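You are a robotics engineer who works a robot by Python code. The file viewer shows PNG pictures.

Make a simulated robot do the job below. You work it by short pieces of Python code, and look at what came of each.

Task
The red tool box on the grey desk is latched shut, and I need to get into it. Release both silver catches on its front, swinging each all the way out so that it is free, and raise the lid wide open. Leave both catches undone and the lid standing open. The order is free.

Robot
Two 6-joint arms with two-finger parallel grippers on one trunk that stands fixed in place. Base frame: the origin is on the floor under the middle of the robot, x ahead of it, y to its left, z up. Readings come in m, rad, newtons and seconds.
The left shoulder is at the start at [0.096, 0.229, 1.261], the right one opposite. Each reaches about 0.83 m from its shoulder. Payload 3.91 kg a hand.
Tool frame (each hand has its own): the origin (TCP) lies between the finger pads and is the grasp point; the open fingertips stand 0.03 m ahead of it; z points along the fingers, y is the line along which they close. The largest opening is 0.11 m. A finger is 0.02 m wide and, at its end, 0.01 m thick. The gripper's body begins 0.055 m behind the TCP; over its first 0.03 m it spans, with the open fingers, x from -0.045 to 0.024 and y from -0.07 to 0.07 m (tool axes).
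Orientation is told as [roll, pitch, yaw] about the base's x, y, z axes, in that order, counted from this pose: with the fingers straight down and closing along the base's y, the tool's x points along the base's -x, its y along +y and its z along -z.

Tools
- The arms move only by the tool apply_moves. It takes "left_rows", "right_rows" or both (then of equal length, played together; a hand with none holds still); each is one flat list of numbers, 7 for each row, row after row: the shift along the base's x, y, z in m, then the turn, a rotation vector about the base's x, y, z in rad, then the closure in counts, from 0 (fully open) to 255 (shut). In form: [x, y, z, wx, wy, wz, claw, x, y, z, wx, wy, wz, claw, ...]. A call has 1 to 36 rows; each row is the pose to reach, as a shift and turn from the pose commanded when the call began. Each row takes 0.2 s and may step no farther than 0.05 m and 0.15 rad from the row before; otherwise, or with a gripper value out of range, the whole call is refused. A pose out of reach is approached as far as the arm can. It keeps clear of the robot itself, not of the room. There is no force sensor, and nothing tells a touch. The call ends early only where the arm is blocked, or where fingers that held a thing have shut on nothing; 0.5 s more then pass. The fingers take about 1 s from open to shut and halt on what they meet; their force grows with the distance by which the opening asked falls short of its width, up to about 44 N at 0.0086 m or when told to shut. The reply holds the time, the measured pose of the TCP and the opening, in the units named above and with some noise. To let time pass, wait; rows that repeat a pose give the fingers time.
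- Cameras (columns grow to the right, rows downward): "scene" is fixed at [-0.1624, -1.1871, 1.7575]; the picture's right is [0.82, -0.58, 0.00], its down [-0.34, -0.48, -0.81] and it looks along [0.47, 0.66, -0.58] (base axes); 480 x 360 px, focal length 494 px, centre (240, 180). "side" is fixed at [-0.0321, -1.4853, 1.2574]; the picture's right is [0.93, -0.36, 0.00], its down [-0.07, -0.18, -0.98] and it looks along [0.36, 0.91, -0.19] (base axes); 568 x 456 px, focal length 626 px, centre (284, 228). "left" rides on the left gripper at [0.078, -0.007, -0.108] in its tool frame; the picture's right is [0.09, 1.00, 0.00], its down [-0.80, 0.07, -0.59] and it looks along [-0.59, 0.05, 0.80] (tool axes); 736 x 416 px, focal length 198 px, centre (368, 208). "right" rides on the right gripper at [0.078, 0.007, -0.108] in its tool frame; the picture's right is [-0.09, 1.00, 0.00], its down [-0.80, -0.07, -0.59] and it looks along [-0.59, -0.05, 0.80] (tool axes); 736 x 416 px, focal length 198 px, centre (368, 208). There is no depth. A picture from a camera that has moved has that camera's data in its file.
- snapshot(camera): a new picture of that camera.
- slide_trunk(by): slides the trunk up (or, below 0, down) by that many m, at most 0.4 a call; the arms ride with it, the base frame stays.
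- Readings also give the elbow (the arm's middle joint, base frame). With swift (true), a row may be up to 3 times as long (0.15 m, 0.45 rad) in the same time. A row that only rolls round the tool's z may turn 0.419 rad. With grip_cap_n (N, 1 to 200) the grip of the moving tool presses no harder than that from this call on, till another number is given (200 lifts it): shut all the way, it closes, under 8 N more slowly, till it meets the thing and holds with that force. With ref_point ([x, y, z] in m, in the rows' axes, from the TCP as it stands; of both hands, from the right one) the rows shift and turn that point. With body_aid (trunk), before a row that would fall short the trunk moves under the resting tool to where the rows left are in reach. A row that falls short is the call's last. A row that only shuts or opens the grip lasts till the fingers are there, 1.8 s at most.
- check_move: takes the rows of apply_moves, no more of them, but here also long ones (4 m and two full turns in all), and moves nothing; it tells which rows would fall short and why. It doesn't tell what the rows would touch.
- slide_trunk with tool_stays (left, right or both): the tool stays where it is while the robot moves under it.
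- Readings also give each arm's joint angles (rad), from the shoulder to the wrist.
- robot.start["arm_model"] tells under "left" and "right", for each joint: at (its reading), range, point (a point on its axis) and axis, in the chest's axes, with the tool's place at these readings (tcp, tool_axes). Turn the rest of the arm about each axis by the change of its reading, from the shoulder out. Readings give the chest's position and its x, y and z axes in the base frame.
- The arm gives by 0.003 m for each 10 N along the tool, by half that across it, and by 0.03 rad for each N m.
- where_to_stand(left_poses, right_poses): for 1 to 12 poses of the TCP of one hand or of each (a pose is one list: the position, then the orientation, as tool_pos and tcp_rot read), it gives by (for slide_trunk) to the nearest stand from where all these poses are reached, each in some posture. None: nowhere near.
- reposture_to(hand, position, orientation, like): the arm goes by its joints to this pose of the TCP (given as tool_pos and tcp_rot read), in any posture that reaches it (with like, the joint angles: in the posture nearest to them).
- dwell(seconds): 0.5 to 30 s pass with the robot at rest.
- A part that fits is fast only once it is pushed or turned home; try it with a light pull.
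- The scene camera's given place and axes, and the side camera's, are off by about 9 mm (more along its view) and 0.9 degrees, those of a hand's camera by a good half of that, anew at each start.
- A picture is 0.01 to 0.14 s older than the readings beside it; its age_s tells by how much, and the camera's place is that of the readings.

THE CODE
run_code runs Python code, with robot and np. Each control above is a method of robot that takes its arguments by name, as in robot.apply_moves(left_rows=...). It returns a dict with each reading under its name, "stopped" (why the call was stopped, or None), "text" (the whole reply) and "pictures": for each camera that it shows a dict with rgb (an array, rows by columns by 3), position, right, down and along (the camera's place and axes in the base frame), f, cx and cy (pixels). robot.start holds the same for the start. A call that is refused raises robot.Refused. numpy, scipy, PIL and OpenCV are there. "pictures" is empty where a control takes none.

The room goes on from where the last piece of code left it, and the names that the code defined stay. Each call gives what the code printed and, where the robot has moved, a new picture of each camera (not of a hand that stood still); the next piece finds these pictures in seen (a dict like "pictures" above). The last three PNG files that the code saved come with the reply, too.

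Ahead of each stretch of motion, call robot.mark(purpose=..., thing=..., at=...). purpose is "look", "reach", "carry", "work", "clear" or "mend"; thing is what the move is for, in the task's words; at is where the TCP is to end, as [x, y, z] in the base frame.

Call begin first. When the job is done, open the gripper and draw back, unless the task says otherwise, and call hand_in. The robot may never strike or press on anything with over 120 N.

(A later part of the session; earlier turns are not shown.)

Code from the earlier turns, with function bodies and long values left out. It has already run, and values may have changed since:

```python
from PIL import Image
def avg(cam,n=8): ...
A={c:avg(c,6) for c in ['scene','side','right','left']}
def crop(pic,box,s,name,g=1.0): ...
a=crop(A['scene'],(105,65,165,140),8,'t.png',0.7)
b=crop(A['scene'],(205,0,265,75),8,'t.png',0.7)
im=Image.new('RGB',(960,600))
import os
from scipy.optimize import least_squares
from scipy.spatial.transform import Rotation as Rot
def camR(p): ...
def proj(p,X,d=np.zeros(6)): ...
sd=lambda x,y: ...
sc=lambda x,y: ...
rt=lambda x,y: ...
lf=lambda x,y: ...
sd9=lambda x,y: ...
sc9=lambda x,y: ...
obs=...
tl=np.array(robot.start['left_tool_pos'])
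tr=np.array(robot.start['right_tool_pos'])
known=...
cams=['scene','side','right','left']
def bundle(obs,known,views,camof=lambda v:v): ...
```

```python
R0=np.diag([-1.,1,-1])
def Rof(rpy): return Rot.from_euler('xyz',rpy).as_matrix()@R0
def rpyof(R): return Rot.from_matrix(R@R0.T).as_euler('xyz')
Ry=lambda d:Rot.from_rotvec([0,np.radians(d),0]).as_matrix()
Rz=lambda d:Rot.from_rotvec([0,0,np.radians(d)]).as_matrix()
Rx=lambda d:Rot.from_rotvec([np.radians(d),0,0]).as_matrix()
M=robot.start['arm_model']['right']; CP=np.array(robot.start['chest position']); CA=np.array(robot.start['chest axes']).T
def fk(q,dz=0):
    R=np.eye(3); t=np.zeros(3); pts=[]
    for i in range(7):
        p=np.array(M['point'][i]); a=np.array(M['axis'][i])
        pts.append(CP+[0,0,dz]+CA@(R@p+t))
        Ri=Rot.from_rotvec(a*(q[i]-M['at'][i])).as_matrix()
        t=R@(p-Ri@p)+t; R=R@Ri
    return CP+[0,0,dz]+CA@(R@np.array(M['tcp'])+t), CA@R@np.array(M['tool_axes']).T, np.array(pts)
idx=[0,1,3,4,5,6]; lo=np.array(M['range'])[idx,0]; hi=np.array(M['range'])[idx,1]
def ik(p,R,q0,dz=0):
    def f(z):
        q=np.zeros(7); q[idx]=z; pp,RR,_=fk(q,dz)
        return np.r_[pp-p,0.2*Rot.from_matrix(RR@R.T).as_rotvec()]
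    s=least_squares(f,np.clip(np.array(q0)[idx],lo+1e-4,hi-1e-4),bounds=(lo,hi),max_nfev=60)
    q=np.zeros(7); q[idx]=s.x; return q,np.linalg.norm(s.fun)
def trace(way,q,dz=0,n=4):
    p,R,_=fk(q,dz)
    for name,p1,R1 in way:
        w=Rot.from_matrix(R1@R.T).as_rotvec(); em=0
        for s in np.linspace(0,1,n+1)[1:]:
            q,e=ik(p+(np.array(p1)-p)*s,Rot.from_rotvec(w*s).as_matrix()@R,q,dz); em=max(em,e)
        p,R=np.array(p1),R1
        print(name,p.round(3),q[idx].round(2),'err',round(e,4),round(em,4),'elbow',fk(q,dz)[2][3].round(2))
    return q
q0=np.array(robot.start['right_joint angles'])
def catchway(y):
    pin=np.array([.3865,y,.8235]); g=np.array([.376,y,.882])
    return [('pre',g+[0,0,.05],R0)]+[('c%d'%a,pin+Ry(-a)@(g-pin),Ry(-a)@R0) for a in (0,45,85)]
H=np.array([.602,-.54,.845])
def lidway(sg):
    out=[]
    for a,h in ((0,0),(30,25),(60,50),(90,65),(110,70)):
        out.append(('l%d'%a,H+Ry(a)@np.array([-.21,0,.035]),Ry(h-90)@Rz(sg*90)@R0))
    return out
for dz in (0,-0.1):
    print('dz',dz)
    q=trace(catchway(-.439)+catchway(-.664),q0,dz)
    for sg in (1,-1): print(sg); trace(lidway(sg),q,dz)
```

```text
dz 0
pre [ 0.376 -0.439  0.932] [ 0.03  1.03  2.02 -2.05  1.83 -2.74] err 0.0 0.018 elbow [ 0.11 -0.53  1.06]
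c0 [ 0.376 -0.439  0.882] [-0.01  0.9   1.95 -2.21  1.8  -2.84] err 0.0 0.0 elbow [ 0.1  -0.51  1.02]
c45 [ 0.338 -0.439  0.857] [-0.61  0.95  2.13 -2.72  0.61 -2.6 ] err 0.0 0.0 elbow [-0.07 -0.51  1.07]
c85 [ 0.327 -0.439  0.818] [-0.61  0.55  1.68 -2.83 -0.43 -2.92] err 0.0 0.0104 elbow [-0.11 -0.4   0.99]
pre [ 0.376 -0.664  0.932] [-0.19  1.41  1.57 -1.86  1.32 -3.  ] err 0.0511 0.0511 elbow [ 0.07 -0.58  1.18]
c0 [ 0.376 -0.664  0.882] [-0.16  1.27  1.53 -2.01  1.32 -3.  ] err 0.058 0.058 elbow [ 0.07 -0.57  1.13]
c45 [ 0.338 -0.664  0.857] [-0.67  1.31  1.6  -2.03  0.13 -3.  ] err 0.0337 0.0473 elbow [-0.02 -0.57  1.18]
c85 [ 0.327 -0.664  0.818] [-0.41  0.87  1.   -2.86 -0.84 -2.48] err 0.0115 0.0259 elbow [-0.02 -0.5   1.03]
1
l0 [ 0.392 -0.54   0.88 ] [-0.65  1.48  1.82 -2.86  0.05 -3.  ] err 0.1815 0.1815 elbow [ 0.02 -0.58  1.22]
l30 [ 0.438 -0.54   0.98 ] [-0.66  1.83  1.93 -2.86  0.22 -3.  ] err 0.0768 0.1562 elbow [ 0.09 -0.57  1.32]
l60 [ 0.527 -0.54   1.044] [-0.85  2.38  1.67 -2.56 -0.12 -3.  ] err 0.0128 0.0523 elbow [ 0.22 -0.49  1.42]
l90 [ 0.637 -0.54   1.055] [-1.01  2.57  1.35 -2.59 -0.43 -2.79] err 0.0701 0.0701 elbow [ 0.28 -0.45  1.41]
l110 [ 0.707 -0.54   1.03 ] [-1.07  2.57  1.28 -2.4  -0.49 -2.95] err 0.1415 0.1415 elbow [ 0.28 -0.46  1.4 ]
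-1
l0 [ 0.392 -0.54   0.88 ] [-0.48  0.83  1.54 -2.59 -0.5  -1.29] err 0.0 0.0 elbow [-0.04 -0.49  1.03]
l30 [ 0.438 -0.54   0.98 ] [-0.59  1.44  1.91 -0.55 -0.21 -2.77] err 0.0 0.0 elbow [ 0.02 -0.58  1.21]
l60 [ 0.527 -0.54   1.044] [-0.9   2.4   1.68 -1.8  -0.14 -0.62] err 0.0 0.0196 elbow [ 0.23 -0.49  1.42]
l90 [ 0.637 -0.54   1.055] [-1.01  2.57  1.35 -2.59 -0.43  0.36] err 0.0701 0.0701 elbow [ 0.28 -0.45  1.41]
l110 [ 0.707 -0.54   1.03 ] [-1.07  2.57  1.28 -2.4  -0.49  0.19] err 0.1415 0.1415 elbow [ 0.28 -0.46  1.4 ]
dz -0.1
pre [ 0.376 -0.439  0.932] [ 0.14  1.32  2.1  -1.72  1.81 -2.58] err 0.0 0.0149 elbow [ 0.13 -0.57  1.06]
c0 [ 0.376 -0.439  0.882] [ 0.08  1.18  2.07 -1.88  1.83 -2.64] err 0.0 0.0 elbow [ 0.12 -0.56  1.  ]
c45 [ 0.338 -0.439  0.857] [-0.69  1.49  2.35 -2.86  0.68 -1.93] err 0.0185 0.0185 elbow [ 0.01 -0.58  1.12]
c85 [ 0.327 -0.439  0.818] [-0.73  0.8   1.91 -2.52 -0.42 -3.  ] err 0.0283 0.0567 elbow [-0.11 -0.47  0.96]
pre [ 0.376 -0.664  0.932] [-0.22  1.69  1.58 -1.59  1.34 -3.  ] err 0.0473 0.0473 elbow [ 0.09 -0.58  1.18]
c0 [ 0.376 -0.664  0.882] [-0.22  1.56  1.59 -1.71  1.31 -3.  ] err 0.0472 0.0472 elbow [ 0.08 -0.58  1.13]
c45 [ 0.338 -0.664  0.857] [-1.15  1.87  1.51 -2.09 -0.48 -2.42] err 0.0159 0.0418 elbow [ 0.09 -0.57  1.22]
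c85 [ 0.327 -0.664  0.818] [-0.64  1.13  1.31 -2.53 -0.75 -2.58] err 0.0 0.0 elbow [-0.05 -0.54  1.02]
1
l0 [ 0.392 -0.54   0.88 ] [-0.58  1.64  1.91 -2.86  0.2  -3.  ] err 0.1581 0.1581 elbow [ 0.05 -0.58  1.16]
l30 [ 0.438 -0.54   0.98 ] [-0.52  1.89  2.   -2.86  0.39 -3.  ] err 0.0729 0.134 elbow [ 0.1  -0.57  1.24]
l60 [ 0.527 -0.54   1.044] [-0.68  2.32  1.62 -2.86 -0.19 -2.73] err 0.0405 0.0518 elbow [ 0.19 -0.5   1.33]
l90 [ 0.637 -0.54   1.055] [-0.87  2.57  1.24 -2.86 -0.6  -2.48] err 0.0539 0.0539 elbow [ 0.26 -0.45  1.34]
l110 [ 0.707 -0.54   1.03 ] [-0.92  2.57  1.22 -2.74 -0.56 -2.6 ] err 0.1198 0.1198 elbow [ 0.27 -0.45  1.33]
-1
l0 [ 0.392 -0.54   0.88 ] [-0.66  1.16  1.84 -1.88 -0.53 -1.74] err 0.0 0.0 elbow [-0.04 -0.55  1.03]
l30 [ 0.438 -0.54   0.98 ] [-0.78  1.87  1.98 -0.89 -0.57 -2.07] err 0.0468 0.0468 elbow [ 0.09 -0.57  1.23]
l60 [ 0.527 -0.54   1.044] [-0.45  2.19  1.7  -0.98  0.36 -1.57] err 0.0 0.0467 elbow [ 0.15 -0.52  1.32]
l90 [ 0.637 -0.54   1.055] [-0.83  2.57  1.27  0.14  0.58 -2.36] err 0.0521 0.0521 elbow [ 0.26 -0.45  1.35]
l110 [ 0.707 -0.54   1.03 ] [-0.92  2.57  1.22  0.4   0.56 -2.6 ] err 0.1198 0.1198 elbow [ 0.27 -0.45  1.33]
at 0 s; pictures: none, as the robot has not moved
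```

```python
PT=np.array(M['point']); AX=np.array(M['axis']); AT=np.array(M['at']); TA=np.array(M['tool_axes']).T; TC=np.array(M['tcp'])
def rod(a,t):
    K=np.array([[0,-a[2],a[1]],[a[2],0,-a[0]],[-a[1],a[0],0]]); return np.eye(3)+np.sin(t)*K+(1-np.cos(t))*K@K
def fk(q,dz=0):
    R=np.eye(3); t=np.zeros(3); pts=[]; C=CP+[0,0,dz]
    for i in range(7):
        p=PT[i]; pts.append(R@p+t)
        if i==2: continue
        Ri=rod(AX[i],q[i]-AT[i]); t=R@(p-Ri@p)+t; R=R@Ri
    return C+CA@(R@TC+t), CA@R@TA, np.array(pts)@CA.T+C
def allik(p,R,dz=0):
    out=[]
    for s2 in ((0,.8),(1,2.2)):
        for s5 in (-2,0,2):
            for s6 in (-1,1):
                def f(z):
                    q=np.zeros(7); q[idx]=z; pp,RR,_=fk(q,dz)
                    return np.r_[pp-p,0.1*(RR-R).ravel()]
                s=least_squares(f,[s2[0],s2[1],1.5,s5,s6,0],method='lm',max_nfev=200)
                z=(s.x+np.pi)%(2*np.pi)-np.pi
                if np.linalg.norm(s.fun)<1e-3 and z[2]>0 and not any(np.abs(z-o).max()<.05 for o in out): out.append(z)
    return [(z.round(2).tolist(),'ok' if (z>lo).all() and (z<hi).all() else 'X') for z in out if (z[:3]>lo[:3]).all() and (z[:3]<hi[:3]).all()]
for dz in (0.15,0,-0.15):
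    print('dz',dz)
    for n,p,R in catchway(-.439)[1:]+catchway(-.664)[1:]+lidway(-1):
        print(n,p.round(2),allik(p,R,dz))
```

```text
dz 0.15
c0 [ 0.38 -0.44  0.88] [([-0.04, 0.59, 1.59, 0.59, -1.55, 0.0], 'ok'), ([-0.04, 0.59, 1.59, -2.56, 1.55, -3.14], 'X')]
c45 [ 0.34 -0.44  0.86] [([-0.46, 0.54, 1.65, 0.69, -0.41, -0.18], 'ok'), ([-0.46, 0.54, 1.65, -2.45, 0.41, 2.96], 'ok')]
c85 [ 0.33 -0.44  0.82] [([-0.31, 0.36, 0.91, -3.14, -0.88, -2.78], 'X'), ([-0.31, 0.36, 0.91, 0.0, 0.88, 0.36], 'ok')]
c0 [ 0.38 -0.66  0.88] [([0.19, 0.88, 0.78, 0.93, -1.25, -0.57], 'ok'), ([0.19, 0.88, 0.78, -2.21, 1.25, 2.57], 'ok')]
c45 [ 0.34 -0.66  0.86] [([-0.22, 0.86, 0.87, -0.98, 0.56, 1.66], 'ok'), ([-0.22, 0.86, 0.87, 2.16, -0.56, -1.48], 'ok')]
c85 [ 0.33 -0.66  0.82] []
l0 [ 0.39 -0.54  0.88] [([-0.16, 0.56, 0.8, -3.08, -0.92, -1.06], 'X'), ([-0.16, 0.56, 0.8, 0.06, 0.92, 2.09], 'ok')]
l30 [ 0.44 -0.54  0.98] [([-0.34, 0.86, 1.55, 1.63, -0.14, 0.78], 'ok'), ([-0.34, 0.86, 1.55, -1.51, 0.14, -2.36], 'ok')]
l60 [ 0.53 -0.54  1.04] [([0.05, 0.97, 1.55, 0.97, -0.91, 1.57], 'ok'), ([0.05, 0.97, 1.55, -2.17, 0.91, -1.57], 'ok')]
l90 [ 0.64 -0.54  1.06] [([0.6, 0.76, 1.0, 0.77, -1.3, 1.33], 'ok'), ([0.6, 0.76, 1.0, -2.37, 1.3, -1.82], 'ok')]
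l110 [ 0.71 -0.54  1.03] []
dz 0
c0 [ 0.38 -0.44  0.88] [([-0.01, 0.9, 1.95, 0.93, -1.8, 0.3], 'ok'), ([-0.01, 0.9, 1.95, -2.21, 1.8, -2.84], 'ok')]
c45 [ 0.34 -0.44  0.86] [([-0.61, 0.95, 2.13, 0.42, -0.61, 0.54], 'ok'), ([-0.61, 0.95, 2.13, -2.72, 0.61, -2.6], 'ok')]
c85 [ 0.33 -0.44  0.82] [([-0.61, 0.55, 1.68, -2.83, -0.43, -2.92], 'ok'), ([-0.61, 0.55, 1.68, 0.31, 0.43, 0.22], 'ok')]
c0 [ 0.38 -0.66  0.88] [([0.03, 1.19, 1.23, 1.2, -1.47, -0.31], 'ok'), ([0.03, 1.19, 1.23, -1.94, 1.47, 2.83], 'ok')]
c45 [ 0.34 -0.66  0.86] [([-0.59, 1.28, 1.41, -0.85, 0.32, 2.05], 'ok'), ([-0.59, 1.28, 1.41, 2.29, -0.32, -1.09], 'ok')]
c85 [ 0.33 -0.66  0.82] [([-0.36, 0.87, 0.91, -2.96, -0.91, -2.4], 'X'), ([-0.37, 0.87, 0.91, 0.18, 0.91, 0.74], 'ok')]
l0 [ 0.39 -0.54  0.88] [([-0.48, 0.83, 1.54, -2.59, -0.5, -1.29], 'ok'), ([-0.48, 0.83, 1.54, 0.55, 0.5, 1.86], 'ok')]
l30 [ 0.44 -0.54  0.98] [([-0.59, 1.44, 1.91, 2.59, 0.21, 0.37], 'ok'), ([-0.59, 1.44, 1.91, -0.55, -0.21, -2.77], 'ok')]
l60 [ 0.53 -0.54  1.04] [([-0.9, 2.4, 1.68, -1.8, -0.14, -0.62], 'ok'), ([0.1, 1.33, 1.73, -1.93, 1.02, -1.36], 'ok'), ([0.1, 1.33, 1.73, 1.21, -1.02, 1.79], 'ok'), ([-0.9, 2.4, 1.68, 1.34, 0.14, 2.52], 'ok')]
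l90 [ 0.64 -0.54  1.06] [([0.75, 0.91, 1.17, 0.84, -1.6, 1.44], 'ok'), ([0.75, 0.91, 1.17, -2.3, 1.6, -1.7], 'ok')]
l110 [ 0.71 -0.54  1.03] [([1.09, 0.74, 0.54, 0.59, -1.45, 1.19], 'ok'), ([1.09, 0.74, 0.54, -2.56, 1.46, -1.95], 'ok')]
dz -0.15
c0 [ 0.38 -0.44  0.88] [([0.14, 1.32, 2.1, 1.43, -1.81, 0.56], 'ok'), ([-0.64, 2.4, 2.06, 2.08, -0.63, 0.34], 'ok'), ([-0.64, 2.4, 2.06, -1.06, 0.63, -2.8], 'ok'), ([0.14, 1.32, 2.1, -1.72, 1.81, -2.58], 'ok')]
c45 [ 0.34 -0.44  0.86] []
c85 [ 0.33 -0.44  0.82] [([-0.84, 0.99, 2.17, -1.6, -0.46, 2.44], 'ok'), ([-0.84, 0.99, 2.17, 1.54, 0.46, -0.71], 'ok')]
c0 [ 0.38 -0.66  0.88] [([-0.04, 1.56, 1.37, 1.57, -1.53, -0.21], 'ok'), ([-0.04, 1.56, 1.37, -1.57, 1.53, 2.93], 'ok'), ([-0.87, 2.18, 1.33, 2.46, -0.92, -0.51], 'ok'), ([-0.87, 2.18, 1.33, -0.68, 0.92, 2.63], 'ok')]
c45 [ 0.34 -0.66  0.86] []
c85 [ 0.33 -0.66  0.82] [([-0.81, 1.31, 1.45, -2.21, -0.79, -2.72], 'ok'), ([-0.81, 1.31, 1.45, 0.93, 0.79, 0.42], 'ok')]
l0 [ 0.39 -0.54  0.88] [([-0.82, 1.45, 1.95, -1.56, -0.75, -1.85], 'ok'), ([-0.82, 1.45, 1.95, 1.58, 0.75, 1.3], 'ok')]
l30 [ 0.44 -0.54  0.98] []
l60 [ 0.53 -0.54  1.04] [([-0.27, 2.15, 1.67, -1.03, 0.55, -1.53], 'ok'), ([-0.27, 2.15, 1.67, 2.11, -0.55, 1.61], 'ok'), ([0.32, 1.58, 1.71, -1.66, 1.19, -1.34], 'ok')]
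l90 [ 0.64 -0.54  1.06] [([1.07, 0.97, 1.09, -2.33, 1.87, -1.72], 'ok'), ([1.07, 0.97, 1.09, 0.81, -1.86, 1.42], 'ok')]
l110 [ 0.71 -0.54  1.03] [([1.4, 0.8, 0.41, 0.47, -1.64, 1.16], 'ok'), ([1.4, 0.8, 0.41, -2.67, 1.64, -1.98], 'ok')]
at 0 s; pictures: none, as the robot has not moved
```

```python
RF=Rz(180)@R0
def catchpose(y,a,h,dep=0.018):
    pin=np.array([.3865,y,.8235]); G=np.array([.377,y,.861])
    R=Ry(-h)@RF; g=pin+Ry(-a)@(G-pin)
    return g-dep*R[:,2],R
for dz in (0,0.06,0.1):
    print('dz',dz)
    for y in (-.439,-.664):
        q=np.array([0,1,0,1.9,-2.2,1.7,0.3])
        for a in range(0,101,10):
            h=min(5+a,85)
            p,R=catchpose(y,a,h); q,e=ik(p,R,q,dz); print(y,a,h,q[idx].round(2),round(e,4))
p,R=catchpose(-.439,0,5); q1,e=ik(p+[-.01,0,.05],R,np.array([0,1,0,1.9,-2.2,1.7,0.3]))
for s in np.linspace(0,1,9):
    p,R,pts=fk(q0+(q1-q0)*s); print(p.round(3),R[:,2].round(2),R[:,0].round(2),pts[3].round(2))
```

```text
dz 0
-0.439 0 5 [-0.07  0.93  1.99 -2.22  1.67  0.32] 0.0
-0.439 10 15 [-0.22  1.    2.08 -2.26  1.4   0.38] 0.0
-0.439 20 25 [-0.37  1.04  2.14 -2.37  1.12  0.44] 0.0
-0.439 30 35 [-0.5   1.02  2.15 -2.53  0.86  0.49] 0.0
-0.439 40 45 [-0.6   0.95  2.13 -2.71  0.62  0.54] 0.0
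-0.439 50 55 [-0.65  0.86  2.06 -2.86  0.37  0.56] 0.0033
-0.439 60 65 [-0.66  0.76  1.94 -2.86  0.09  0.44] 0.0118
-0.439 70 75 [-0.66  0.64  1.85 -2.52 -0.15 -0.02] 0.0
-0.439 80 85 [-0.61  0.55  1.69 -2.81 -0.41  0.21] 0.0
-0.439 90 85 [-0.6   0.54  1.67 -2.84 -0.42  0.23] 0.0
-0.439 100 85 [-0.59  0.53  1.64 -2.86 -0.43  0.24] 0.001
-0.664 0 5 [-0.05  1.22  1.28 -1.87  1.34 -0.3 ] 0.0
-0.664 10 15 [-0.24  1.3   1.36 -1.7   1.04 -0.3 ] 0.0
-0.664 20 25 [-0.41  1.35  1.42 -1.54  0.73 -0.38] 0.0
-0.664 30 35 [-0.52  1.34  1.43 -1.31  0.48 -0.58] 0.0
-0.664 40 45 [-0.58  1.28  1.41 -0.89  0.33 -1.05] 0.0
-0.664 50 55 [-0.58  1.19  1.35 -0.3   0.34 -1.71] 0.0
-0.664 60 65 [-0.54  1.08  1.26  0.03  0.47 -2.12] 0.0
-0.664 70 75 [-0.47  0.98  1.12  0.16  0.66 -2.31] 0.0
-0.664 80 85 [-0.37  0.88  0.93  0.19  0.9  -2.41] 0.0
-0.664 90 85 [-0.35  0.87  0.89  0.17  0.91 -2.4 ] 0.0
-0.664 100 85 [-0.32  0.85  0.86  0.15  0.93 -2.39] 0.0
dz 0.06
-0.439 0 5 [-0.09  0.77  1.87 -2.38  1.61  0.18] 0.0
-0.439 10 15 [-0.23  0.81  1.95 -2.4   1.36  0.22] 0.0
-0.439 20 25 [-0.35  0.83  2.   -2.47  1.1   0.25] 0.0
-0.439 30 35 [-0.46  0.8   2.   -2.55  0.83  0.26] 0.0
-0.439 40 45 [-0.54  0.75  1.96 -2.63  0.56  0.24] 0.0
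-0.439 50 55 [-0.59  0.67  1.88 -2.66  0.29  0.17] 0.0
-0.439 60 65 [-0.6   0.59  1.77 -1.55  0.04 -1.02] 0.0
-0.439 70 75 [-0.58  0.51  1.65 -2.86 -0.23  0.21] 0.011
-0.439 80 85 [-0.53  0.44  1.5  -2.86 -0.49  0.18] 0.0173
-0.439 90 85 [-0.52  0.43  1.48 -2.86 -0.5   0.17] 0.0193
-0.439 100 85 [-0.51  0.42  1.45 -2.86 -0.51  0.16] 0.0212
-0.664 0 5 [ 0.01  1.08  1.15 -1.99  1.3  -0.39] 0.0
-0.664 10 15 [-0.15  1.13  1.24 -1.84  1.05 -0.39] 0.0
-0.664 20 25 [-0.29  1.15  1.28 -1.68  0.79 -0.48] 0.0
-0.664 30 35 [-0.38  1.13  1.29 -1.45  0.57 -0.68] 0.0
-0.664 40 45 [-0.43  1.08  1.25 -1.05  0.43 -1.11] 0.0
-0.664 50 55 [-0.43  1.01  1.16 -0.54  0.44 -1.68] 0.0
-0.664 60 65 [-0.39  0.93  1.03 -0.19  0.59 -2.08] 0.0
-0.664 70 75 [-0.3   0.84  0.83 -0.04  0.82 -2.28] 0.0
-0.664 80 85 [-0.14  0.76  0.48  0.01  1.15 -2.38] 0.0
-0.664 90 85 [-0.08  0.75  0.38 -0.02  1.2  -2.38] 0.0
-0.664 100 85 [ 0.01  0.74  0.2  -0.07  1.3  -2.39] 0.0
dz 0.1
-0.439 0 5 [-0.1   0.69  1.77 -2.47  1.55  0.1 ] 0.0
-0.439 10 15 [-0.22  0.71  1.85 -2.48  1.31  0.13] 0.0
-0.439 20 25 [-0.34  0.72  1.89 -2.51  1.05  0.14] 0.0
-0.439 30 35 [-0.44  0.69  1.88 -2.56  0.78  0.12] 0.0
-0.439 40 45 [-0.51  0.64  1.83 -2.57  0.51  0.06] 0.0
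-0.439 50 55 [-0.54  0.58  1.74 -2.42  0.23 -0.17] 0.0
-0.439 60 65 [-0.54  0.52  1.61 -0.62  0.12 -2.02] 0.0
-0.439 70 75 [-0.51  0.46  1.45 -0.03  0.38 -2.67] 0.0
-0.439 80 85 [-0.44  0.41  1.24  0.06  0.68 -2.78] 0.0
-0.439 90 85 [-0.42  0.41  1.21  0.05  0.7  -2.78] 0.0
-0.439 100 85 [-0.4   0.4   1.17  0.04  0.72 -2.78] 0.0
-0.664 0 5 [ 0.05  0.99  1.03 -2.06  1.25 -0.46] 0.0
-0.664 10 15 [-0.1   1.03  1.12 -1.9   1.02 -0.48] 0.0
-0.664 20 25 [-0.22  1.04  1.17 -1.73  0.79 -0.58] 0.0
-0.664 30 35 [-0.3   1.02  1.16 -1.48  0.6  -0.81] 0.0
-0.664 40 45 [-0.33  0.98  1.1  -1.06  0.49 -1.24] 0.0
-0.664 50 55 [-0.33  0.91  0.99 -0.58  0.52 -1.76] 0.0
-0.664 60 65 [-0.27  0.84  0.81 -0.27  0.7  -2.12] 0.0
-0.664 70 75 [-0.13  0.77  0.5  -0.14  1.   -2.31] 0.0
-0.664 80 85 [ 0.04  0.71  0.12 -0.08  1.3  -2.42] 0.0142
-0.664 90 85 [ 0.04  0.7   0.12 -0.08  1.28 -2.42] 0.0179
-0.664 100 85 [ 0.05  0.7   0.12 -0.08  1.27 -2.43] 0.0216
[ 0.197 -0.305  1.269] [ 0. -0. -1.] [-1.  0. -0.] [ 0.01 -0.52  1.42]
[ 0.242 -0.321  1.255] [ 0.04  0.01 -1.  ] [-0.95  0.31 -0.03] [ 0.05 -0.54  1.4 ]
[ 0.284 -0.337  1.232] [ 0.07  0.03 -1.  ] [-0.79  0.61 -0.04] [ 0.09 -0.56  1.37]
[ 0.323 -0.353  1.2  ] [ 0.1   0.06 -0.99] [-0.52  0.85 -0.01] [ 0.11 -0.57  1.33]
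[ 0.355 -0.369  1.159] [ 0.13  0.07 -0.99] [-0.16  0.99  0.05] [ 0.13 -0.58  1.28]
[ 0.377 -0.387  1.11 ] [ 0.14  0.08 -0.99] [0.24 0.96 0.11] [ 0.13 -0.58  1.23]
[ 0.388 -0.405  1.054] [ 0.14  0.07 -0.99] [0.62 0.77 0.14] [ 0.13 -0.58  1.18]
[ 0.384 -0.423  0.993] [ 0.13  0.04 -0.99] [0.89 0.43 0.13] [ 0.11 -0.57  1.13]
[ 0.365 -0.439  0.929] [ 0.09 -0.   -1.  ] [ 1.   -0.    0.09] [ 0.08 -0.55  1.08]
at 0 s; pictures: none, as the robot has not moved
```

```python
p=np.array([.352,-.439,.945]); R=Ry(-5)@RF
q1,e=ik(p,R,np.array([0,1,0,1.9,-2.2,1.7,0.3])); print(q1.round(2),e)
robot.mark(purpose="reach",thing="left silver catch",at=[.375,-.439,.879])
r=robot.reposture_to(hand='right',position=p.tolist(),orientation=rpyof(R).tolist(),like=q1.tolist())
print(r['text'])
cmd=[p.copy(),R.copy()]
B={c:avg(c,4) for c in ['scene','side','right']}
crop(B['right'],(280,40,700,230),3,'a.png',0.8)
```

```text
[-0.13  1.23  0.    2.15 -1.97  1.57  0.51] 1.231209543373583e-10
time_s: 4.3
left_tool_pos: [0.5915, -0.1214, 1.2921]
left_tcp_rot: [0.002, 0.004, -0.001]
left_width: 0.1099
left_joint angles: [2.037, -0.204, 0.0, 0.171, 0.475, -2.011, 0.66]
left_elbow: [0.367, 0.0408, 1.3769]
right_tool_pos: [0.3529, -0.4388, 0.9463]
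right_tcp_rot: [-0.003, 0.089, -3.139]
right_width: 0.1101
right_joint angles: [-0.133, 1.246, 0.0, 2.169, -1.958, 1.564, 0.527]
right_elbow: [0.0725, -0.5671, 1.1242]
trunk travel left (down, up): [-0.732, 0.208]
chest position: [0.0046, -0.0042, 1.2362]
chest axes: [[1.0, 0.0, -0.0036], [0.0, 1.0, 0.003], [0.0036, -0.003, 1.0]]
at 4 s; pictures: scene, right, side, a.png
```

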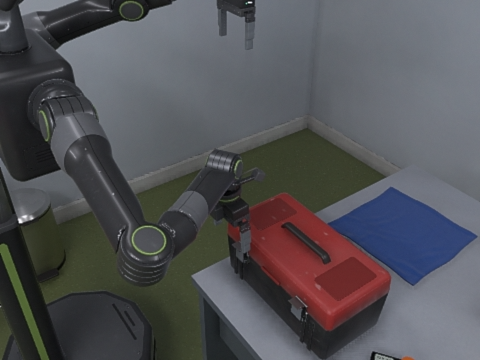

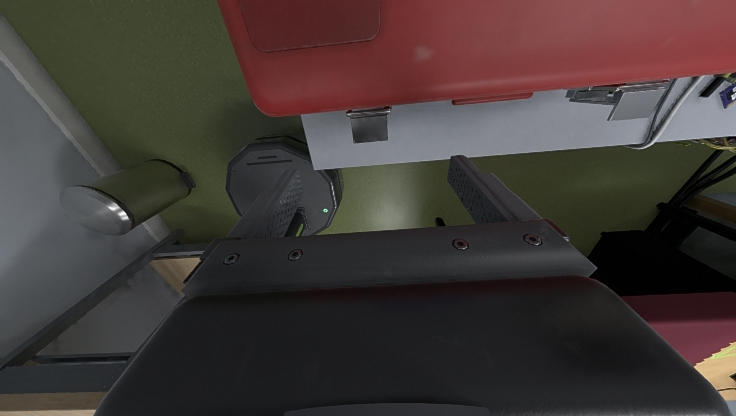

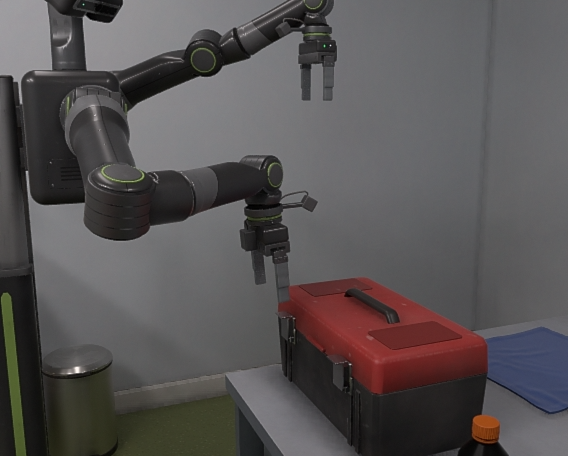

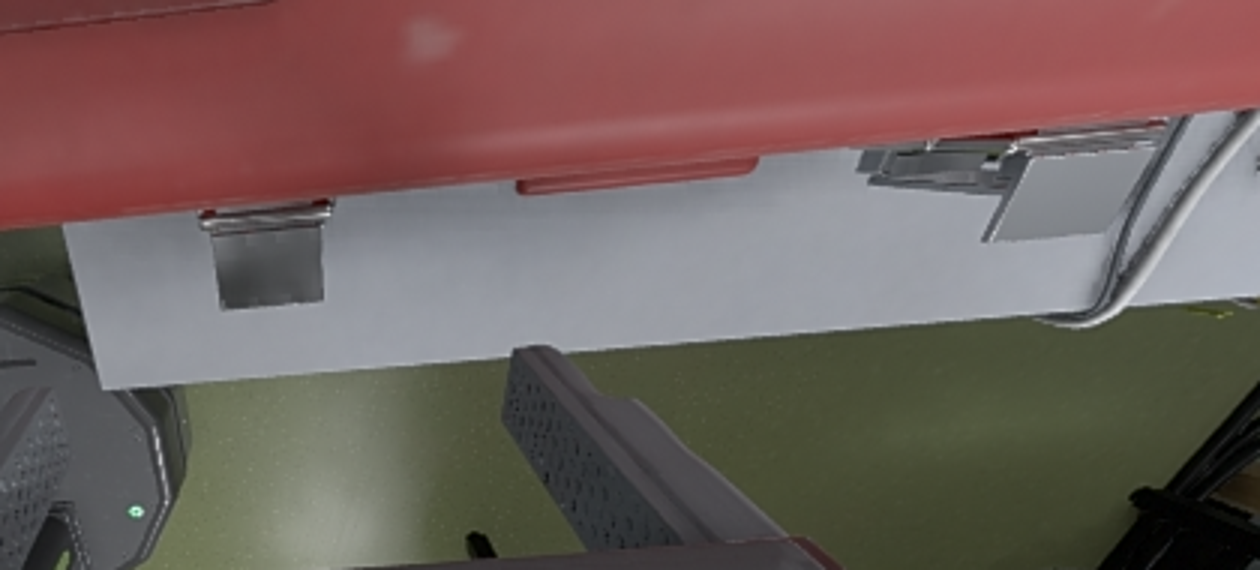

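```python
V=dict(A); V['right2']=B['right']; V['scene2']=B['scene']; V['side2']=B['side']
r2=lambda x,y:('right2',280+x/3,40+y/3)
obs['Ltab_l'].append(r2(221,310)); obs['Ltab_r'].append(r2(324,302))
obs['Rtab_l'].append(r2(987,242)); obs['Rtab_r'].append(r2(1105,232))
obs['spot1'].append(r2(430,41)); obs['desk'].append(r2(104,390))
obs['lip_l'].append(r2(520,192)); obs['lip_r'].append(r2(752,170))
obs['Rbot_l'].append(r2(868,185))
tp=np.array(r['right_tool_pos']); Rt=Rof(r['right_tcp_rot'])
known2=known+[(tp+Rt@[.01,.055,.03],r2(513,350)),(tp+Rt@[-.01,.055,.03],r2(501,416))]
camof=lambda v:v.rstrip('0123456789')
D,X=bundle(obs,known2,V,camof)
def ray(p,u,v,d):
    R=camR(p); R2=R@Rot.from_rotvec(d[3:]).as_matrix(); c=np.array(p['position'])+R@d[:3]
    return c,R2@np.array([(u-p['cx'])/p['f'],(v-p['cy'])/p['f'],1])
def onplane(o,ax,val):
    c,d=ray(V[o[0]],o[1],o[2],D[camof(o[0])]); return (c+d*(val-c[ax])/d[ax]).round(4)
for n,o,z in [('wall',r2(400,192),.846),('wall',r2(800,152),.846),('lip',r2(530,194),.848),('lip',r2(740,175),.848),('keeper l',r2(199,225),.865),('keeper r',r2(334,212),.865),('keeper front',r2(270,228),.865)]: print(n,onplane(o,2,z))
crop(B['right'],(555,65,685,135),9,'a.png',0.8)
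crop(B['right'],(330,90,410,150),12,'b.png',0.8)
```

```text
scene [ 0.0015  0.0025  0.0075 -0.0089  0.0085  0.002 ]
side [-0.0003  0.0004  0.0063 -0.0009  0.003   0.013 ]
right [-0.0038  0.0026  0.0088 -0.0099 -0.0016  0.0014]
left [-0.0036  0.0025 -0.0021  0.0067  0.0004  0.0051]
spot1 [ 0.4255 -0.4759  0.8988] [0.1, 0.1, 0.2, 0.0]
spot2 [ 0.5642 -0.5554  0.8994] [0.3, 0.3, 0.5, 0.2]
spot3 [ 0.4945 -0.4322  0.9014] [0.1, 0.2, 0.3, 0.0]
spot4 [ 0.5368 -0.4228  0.9011] [0.1, 0.1, 0.1, 0.0]
spot5 [ 0.5421 -0.3659  0.8983] [0.1, 0.4, 0.2]
spot6 [ 0.4289 -0.6728  0.8984] [0.2, 0.1, 0.5]
desk [ 0.2915 -0.3318  0.7211] [0.4, 0.7, 0.2, 0.2]
Ltab_l [ 0.3673 -0.4224  0.868 ] [0.4, 0.1, 0.3, 0.2]
Ltab_r [ 0.3674 -0.4542  0.8695] [0.4, 0.4, 0.5, 0.2]
Rtab_l [ 0.3674 -0.6464  0.8672] [0.5, 0.5, 0.5, 0.1]
Rtab_r [ 0.3675 -0.677   0.8682] [0.3, 0.5, 0.3, 0.1]
Rhook_r [ 0.3883 -0.6766  0.8675] [0.7, 1.0, 1.8]
Lhook_r [ 0.3882 -0.4534  0.8695] [0.6, 0.9, 0.7]
Rbot_r [ 0.3793 -0.6768  0.8209] [0.1, 0.2]
Rbot_l [ 0.3791 -0.6463  0.8207] [0.2, 0.2, 0.5, 0.1]
Lbot_r [ 0.3796 -0.4521  0.8214] [0.1, 0.4, 0.3]
Lbot_l [ 0.3796 -0.4217  0.8209] [0.3, 0.5, 0.1]
lip_r [ 0.3904 -0.5842  0.8504] [0.7, 0.5, 0.1]
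lip_l [ 0.3904 -0.516   0.8505] [0.4, 0.4, 0.5, 0.1]
cloth1 [ 1.0664 -0.3811  0.7232] [0.2, 0.1, 0.2]
cloth2 [ 1.0832 -0.7027  0.7217] [0.3, 0.8]
cloth3 [ 0.7629 -0.7168  0.7242] [0.6, 0.4, 0.3]
padR_br [ 0.562  -0.7292  0.8991] [0.2, 0.3, 0.1]
padR_bl [ 0.5613 -0.65    0.9003] [0.4, 0.3, 0.2]
padR_fr [ 0.4355 -0.7299  0.898 ] [0.2, 0.4, 0.3]
padL_fl [ 0.4356 -0.3707  0.8995] [0.4, 0.6, 0.3]
padL_fr [ 0.4361 -0.4481  0.8983] [0.3, 0.2, 0.7]
padL_br [ 0.5633 -0.4484  0.8989] [0.3, 0.3, 0.2, 0.2]
padL_bl [ 0.5622 -0.3701  0.9007] [0.3, 0.7, 0.2, 0.0]
rib1 [ 0.395  -0.4261  0.7256] [0.2, 0.2, 0.3]
rib2 [ 0.3957 -0.6752  0.7241] [0.2, 0.4, 0.2]
seamFR [ 0.4004 -0.748   0.8428] [0.3, 0.5]
seamBR [ 0.5902 -0.7525  0.8442] [0.3, 0.7]
Rpin [ 0.3843 -0.6788  0.8234] [0.1, 0.2]
Lpin [ 0.384  -0.456   0.8246] [0.1, 0.1]
[0.4, 0.4, 0.2, 0.5, 0.6, 0.3, 0.4, 0.1, 0.1, 1.2, 2.4, 3.9, 2.7, 1.6]
wall [ 0.3931 -0.4804  0.846 ]
wall [ 0.3935 -0.6001  0.846 ]
lip [ 0.3893 -0.5201  0.848 ]
lip [ 0.389  -0.5828  0.848 ]
keeper l [ 0.3912 -0.4186  0.865 ]
keeper r [ 0.3913 -0.4581  0.865 ]
keeper front [ 0.3886 -0.4393  0.865 ]
at 4 s; pictures: a.png, b.png
```

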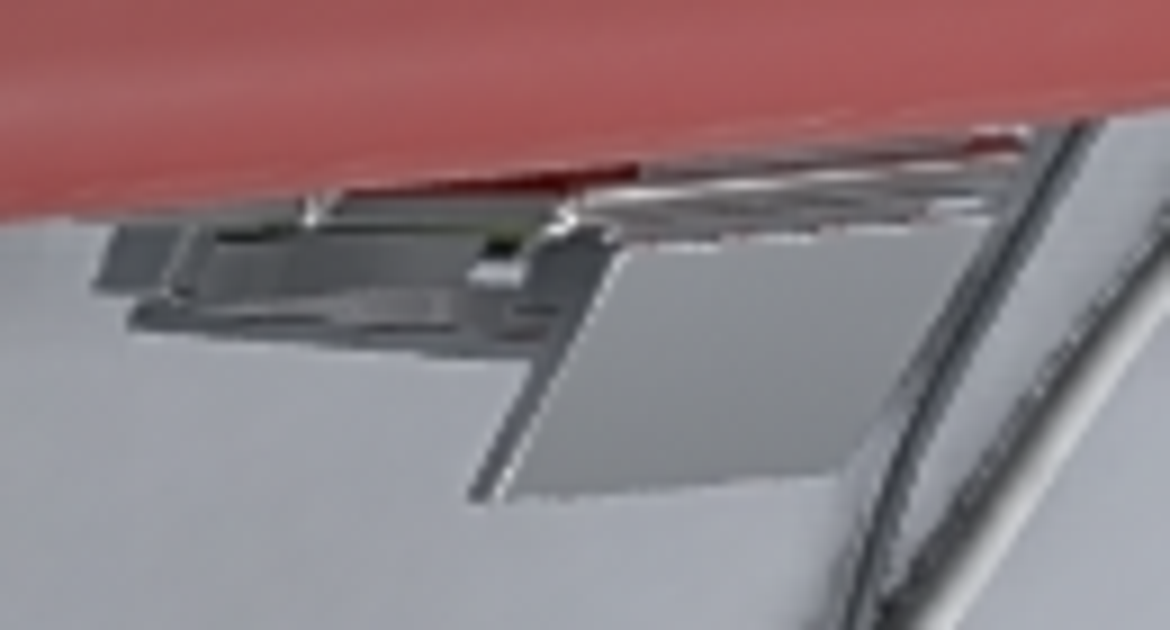

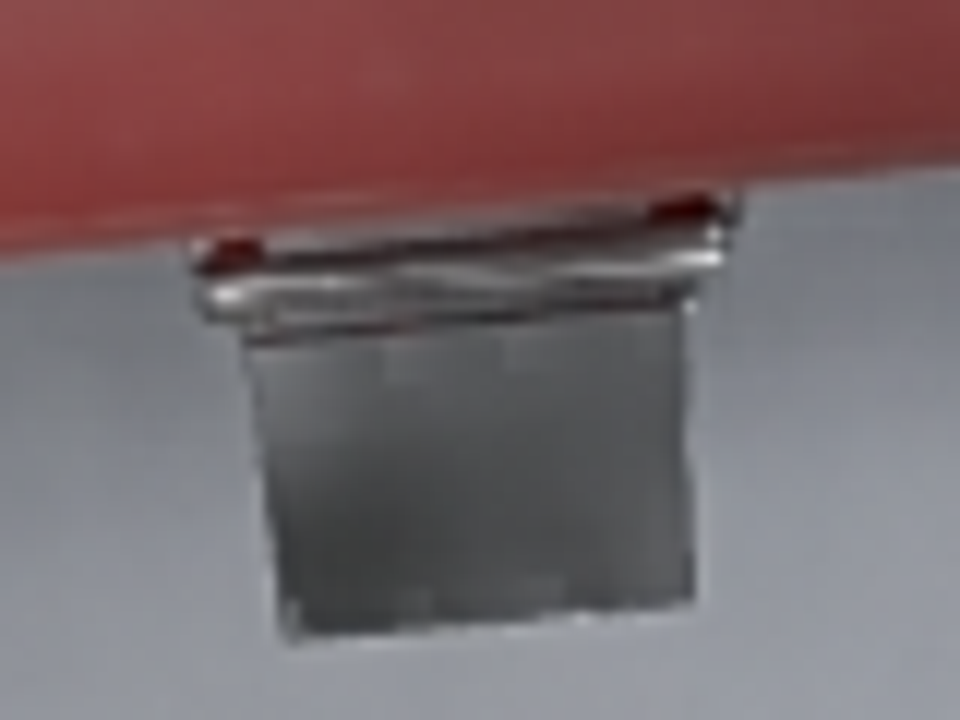

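```python
def mkrows(path):
    rows=[]
    for p,R,c in path: rows+=list(np.array(p)-cmd[0])+list(Rot.from_matrix(R@cmd[1].T).as_rotvec())+[float(round(c))]
    return [float(x) for x in rows]
def go(path,**kw):
    global r
    r=robot.apply_moves(right_rows=mkrows(path),**kw)
    cmd[0]=np.array(path[-1][0]); cmd[1]=path[-1][1]
    print('stopped:',r['stopped']); print('\n'.join(l for l in r['text'].split('\n') if not l.startswith(('left','chest a','trunk'))))
    print('pos err',(np.array(r['right_tool_pos'])-cmd[0]).round(4),'rot err',Rot.from_matrix(Rof(r['right_tcp_rot'])@cmd[1].T).as_rotvec().round(3))
    return r
def check(path): print(robot.check_move(right_rows=mkrows(path))['text'])
cl=lambda w:255*(1-w/.11)
def ease(n): return 0.5-0.5*np.cos(np.pi*np.arange(1,n+1)/n)
def slerp(Ra,Rb,s): return Rot.from_rotvec(s*Rot.from_matrix(Rb@Ra.T).as_rotvec()).as_matrix()@Ra
def catchpose(y,a,h,dep=0.018,dz=0):
    pin=np.array([.384,y,.824+dz]); G=np.array([.374,y,.860+dz])
    R=Ry(-h)@RF; g=pin+Ry(-a)@(G-pin)
    return g-dep*R[:,2],R
yL=-.438; yR=-.6618
p,R=catchpose(yL,0,0)
path=[(cmd[0]+(p-cmd[0])*s,slerp(cmd[1],R,s),cl(.11-.052*min(1,1.5*s+.2))) for s in ease(6)]
go(path)
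C={c:avg(c,4) for c in ['side','right']}
crop(C['right'],(290,100,450,220),6,'a.png',0.8)
crop(C['side'],(255,270,335,360),9,'b.png',0.6)
```

```text
stopped: None
time_s: 6.0
right_tool_pos: [0.3752, -0.4376, 0.8791]
right_tcp_rot: [-0.001, -0.002, -3.139]
right_width: 0.0577
right_joint angles: [-0.017, 0.897, 0.0, 1.976, -2.211, 1.801, 0.312]
right_elbow: [0.094, -0.5061, 1.0199]
right joints allow a turn about the tool's z of: [2.618, -3.316]
chest position: [0.0047, -0.0039, 1.2362]
pos err [0.0012 0.0004 0.0011] rot err [0.001 0.002 0.003]
at 6 s; pictures: scene, right, side, a.png, b.png
```

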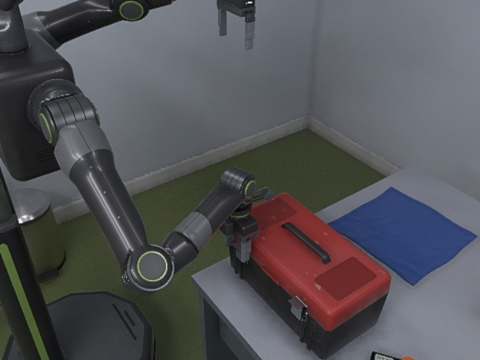

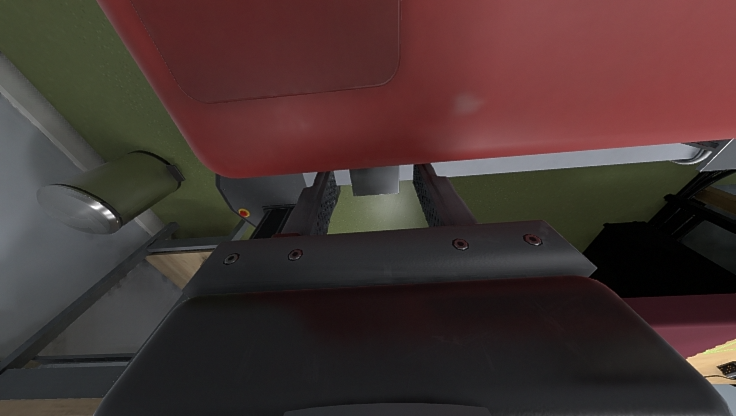

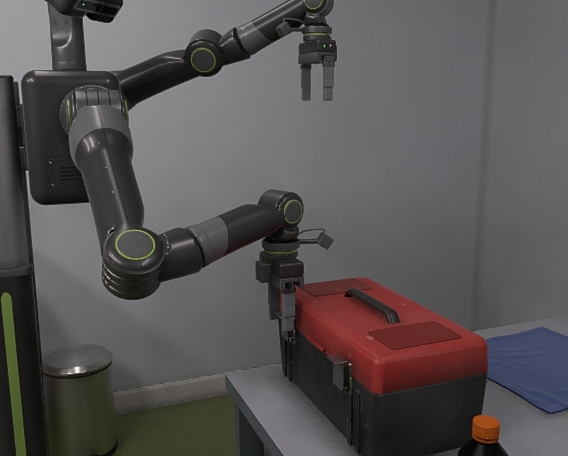

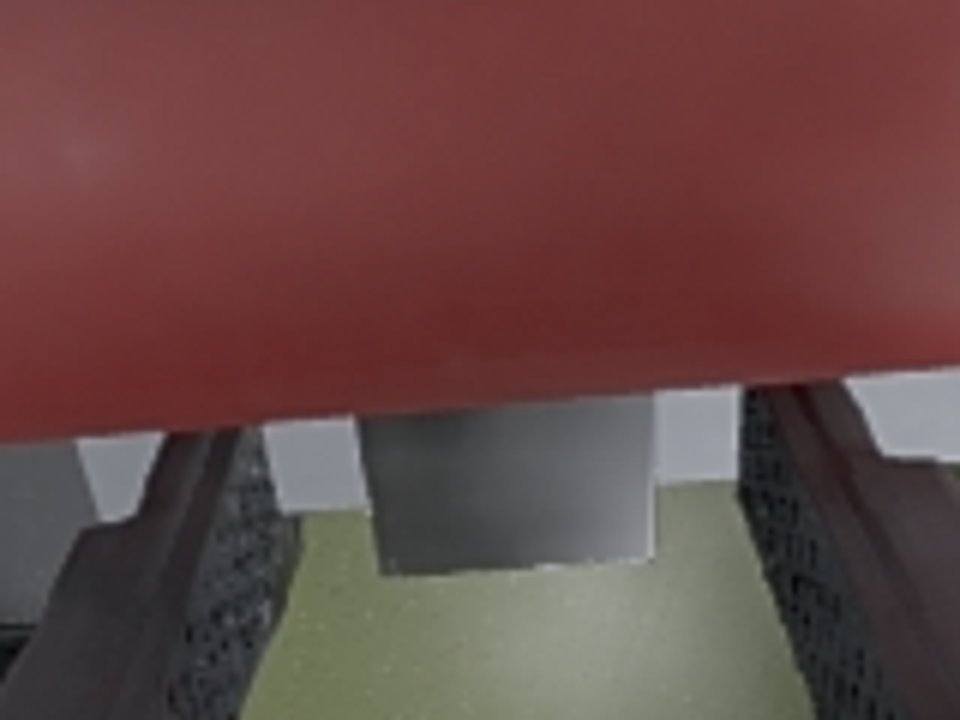

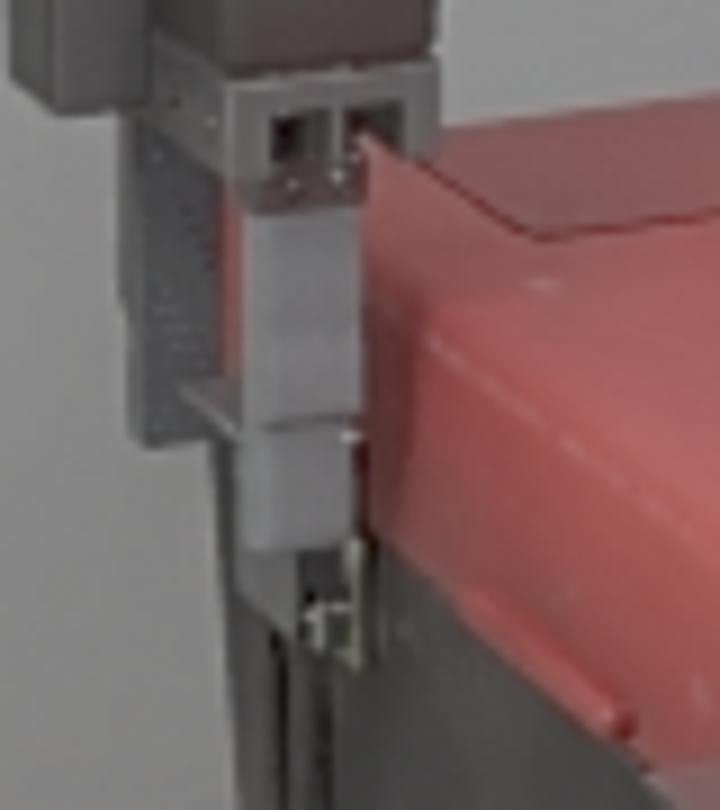

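```python
V['right3']=C['right']; V['side3']=C['side']
print(onplane(('right3',290+382/6,100+575/6),2,.8685),onplane(('right3',290+654/6,100+558/6),2,.8685))
for hm in (45,52,60,90):
    print(hm); check([catchpose(yL,a,min(a,hm))+(255,) for a in np.arange(6,91,6)])
```

```text
[ 0.3691 -0.4228  0.8685] [ 0.3688 -0.4542  0.8685]
45
every row is in reach
52
every row is in reach
60
right hand would fall short: row 10, 11, 12, 13, 14 (row 10: joint 4 at its end (1 is at the shoulder); short by 0.005 m and 0.105 rad; another posture of the arm reaches the last pose; with body_aid the robot looks for a place from which the rows are in reach)
90
right hand would fall short: row 10, 11, 12, 13, 14, 15 (row 10: joint 4 at its end (1 is at the shoulder); short by 0.005 m and 0.105 rad; another posture of the arm reaches the last pose; with body_aid the robot looks for a place from which the rows are in reach)
at 6 s; pictures: scene, side
```

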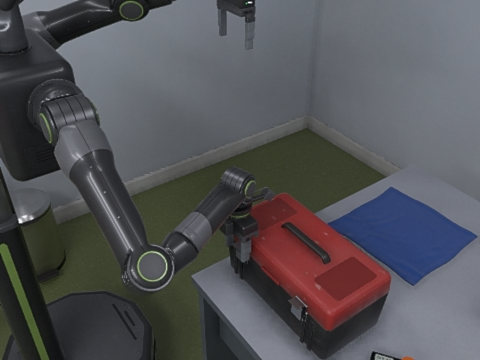

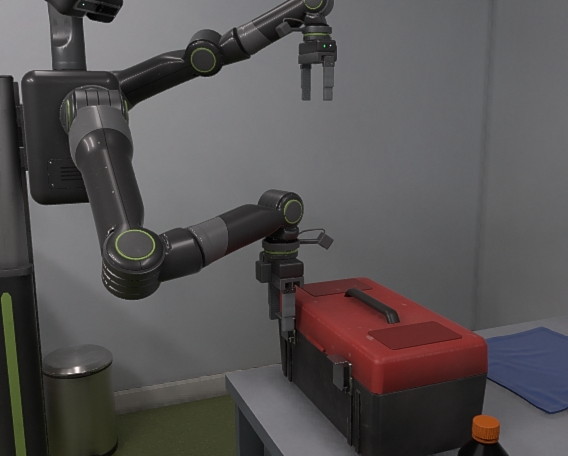

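```python
robot.mark(purpose="work",thing="left silver catch",at=catchpose(yL,50,48)[0].tolist())
path=[catchpose(yL,0,0)+(255,)]+[catchpose(yL,a,min(a,48))+(255,) for a in (3,8,14,20,26,32,38,44,50)]
go(path,grip_cap_n=12)
C={c:avg(c,4) for c in ['side','right']}
crop(C['right'],(270,40,490,220),5,'a.png',0.7)
crop(C['side'],(235,280,335,370),9,'b.png',0.6)
```

```text
stopped: None
time_s: 10.5
right_tool_pos: [0.3368, -0.4375, 0.8522]
right_tcp_rot: [0.001, 0.847, 3.143]
right_width: 0.0319
right_joint angles: [-0.634, 0.906, 0.0, 2.129, -2.803, 0.543, 0.559]
right_elbow: [-0.0787, -0.4987, 1.0624]
right joints allow a turn about the tool's z of: [2.443, -3.491]
chest position: [0.0042, -0.0044, 1.2362]
pos err [0.0002 0.0005 0.0007] rot err [-0.001 -0.009  0.001]
at 10 s; pictures: scene, right, side, a.png, b.png
```

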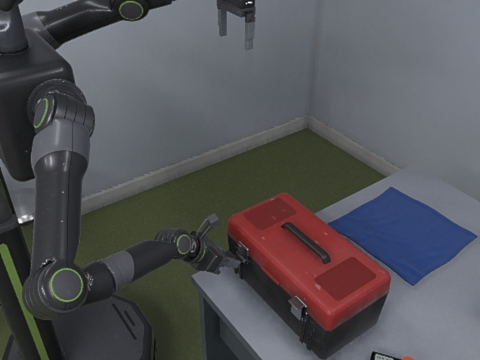

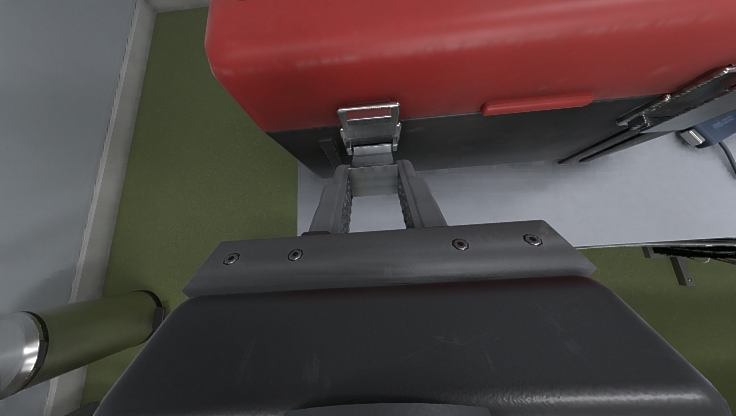

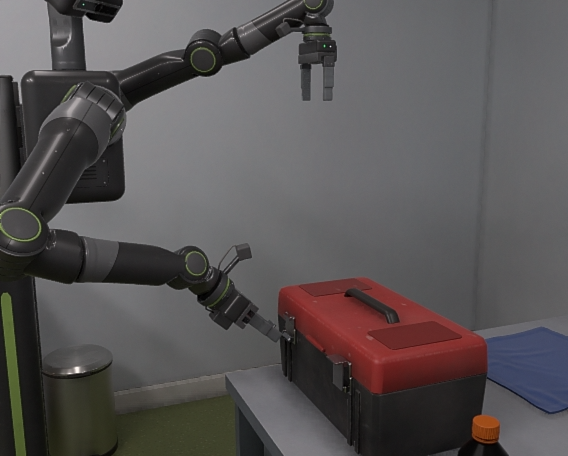

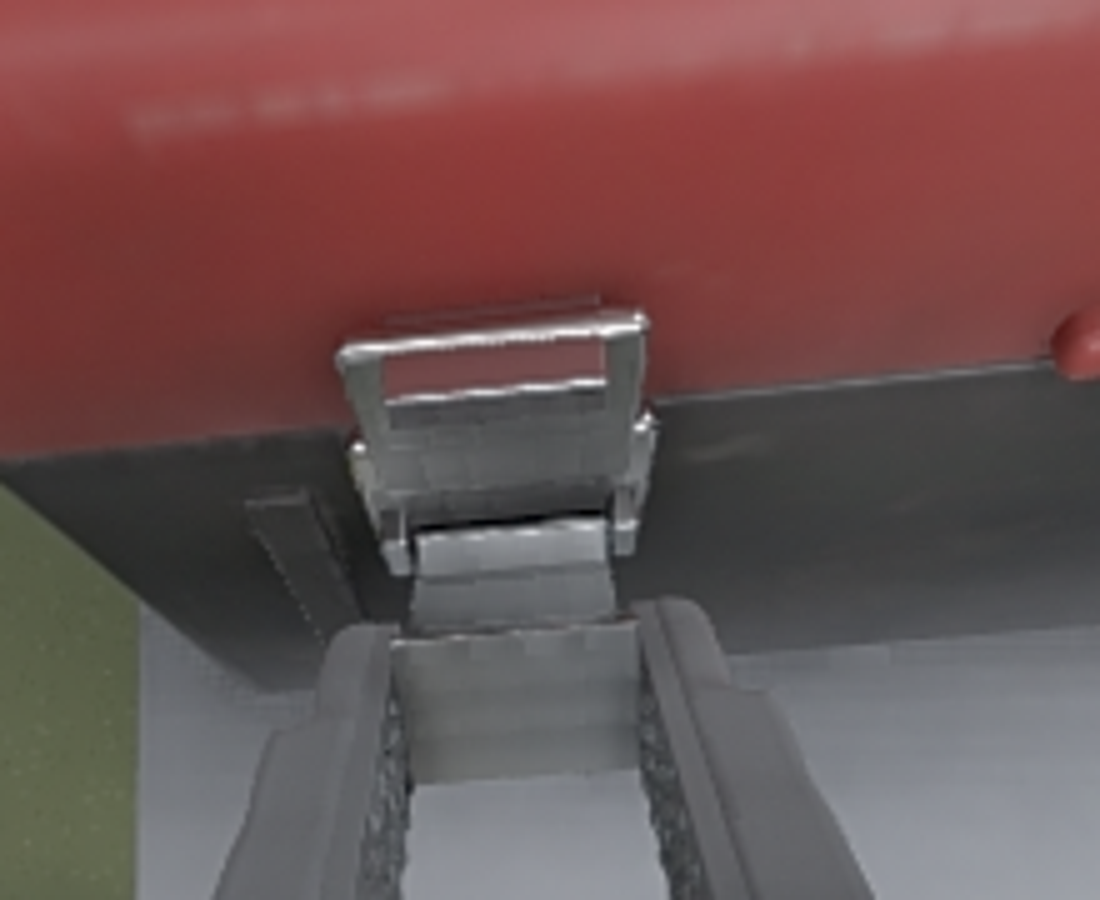

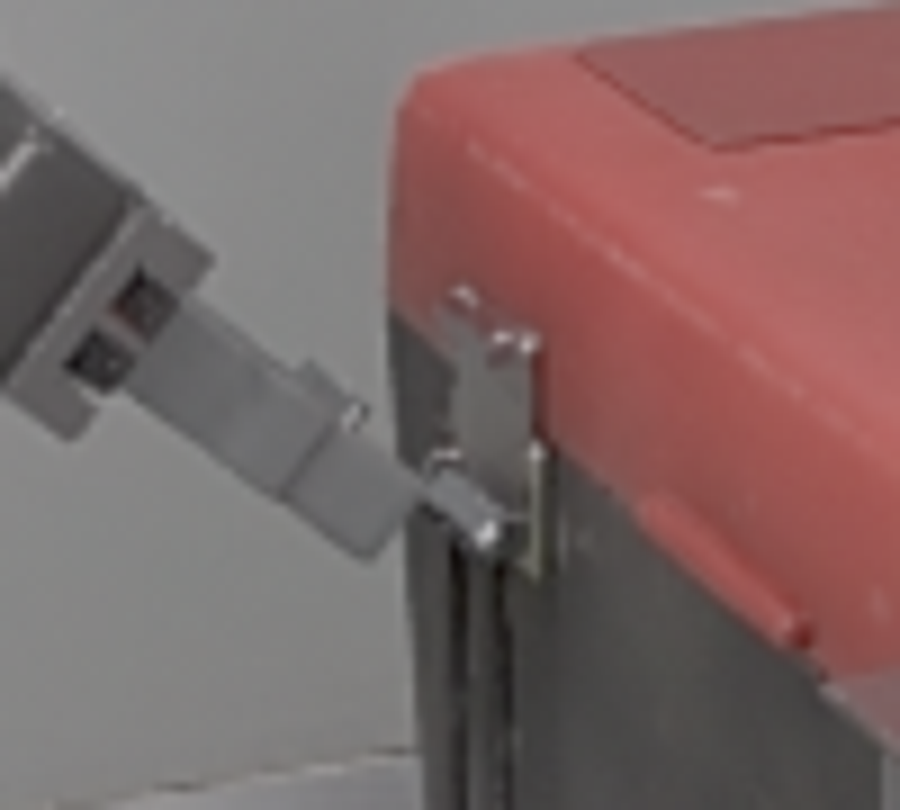

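```python
V['right4']=C['right']; V['side4']=C['side']
robot.mark(purpose="work",thing="left silver catch",at=catchpose(yL,82,49)[0].tolist())
path=[catchpose(yL,a,49)+(255,) for a in (55,62,69,76,82)]
go(path)
C={c:avg(c,4) for c in ['side','right']}
crop(C['right'],(270,40,490,220),5,'a.png',0.7)
crop(C['side'],(235,280,335,370),9,'b.png',0.6)
```

```text
stopped: None
time_s: 12.0
right_tool_pos: [0.3327, -0.4373, 0.8322]
right_tcp_rot: [-0.002, 0.862, 3.141]
right_width: 0.0319
right_joint angles: [-0.632, 0.829, 0.0, 2.068, -2.777, 0.485, 0.454]
right_elbow: [-0.0882, -0.4815, 1.0448]
right joints allow a turn about the tool's z of: [2.443, -3.316]
chest position: [0.0029, -0.0026, 1.2354]
pos err [-0.0007  0.0007  0.0013] rot err [ 0.001 -0.007  0.001]
at 12 s; pictures: scene, right, side, a.png, b.png
```

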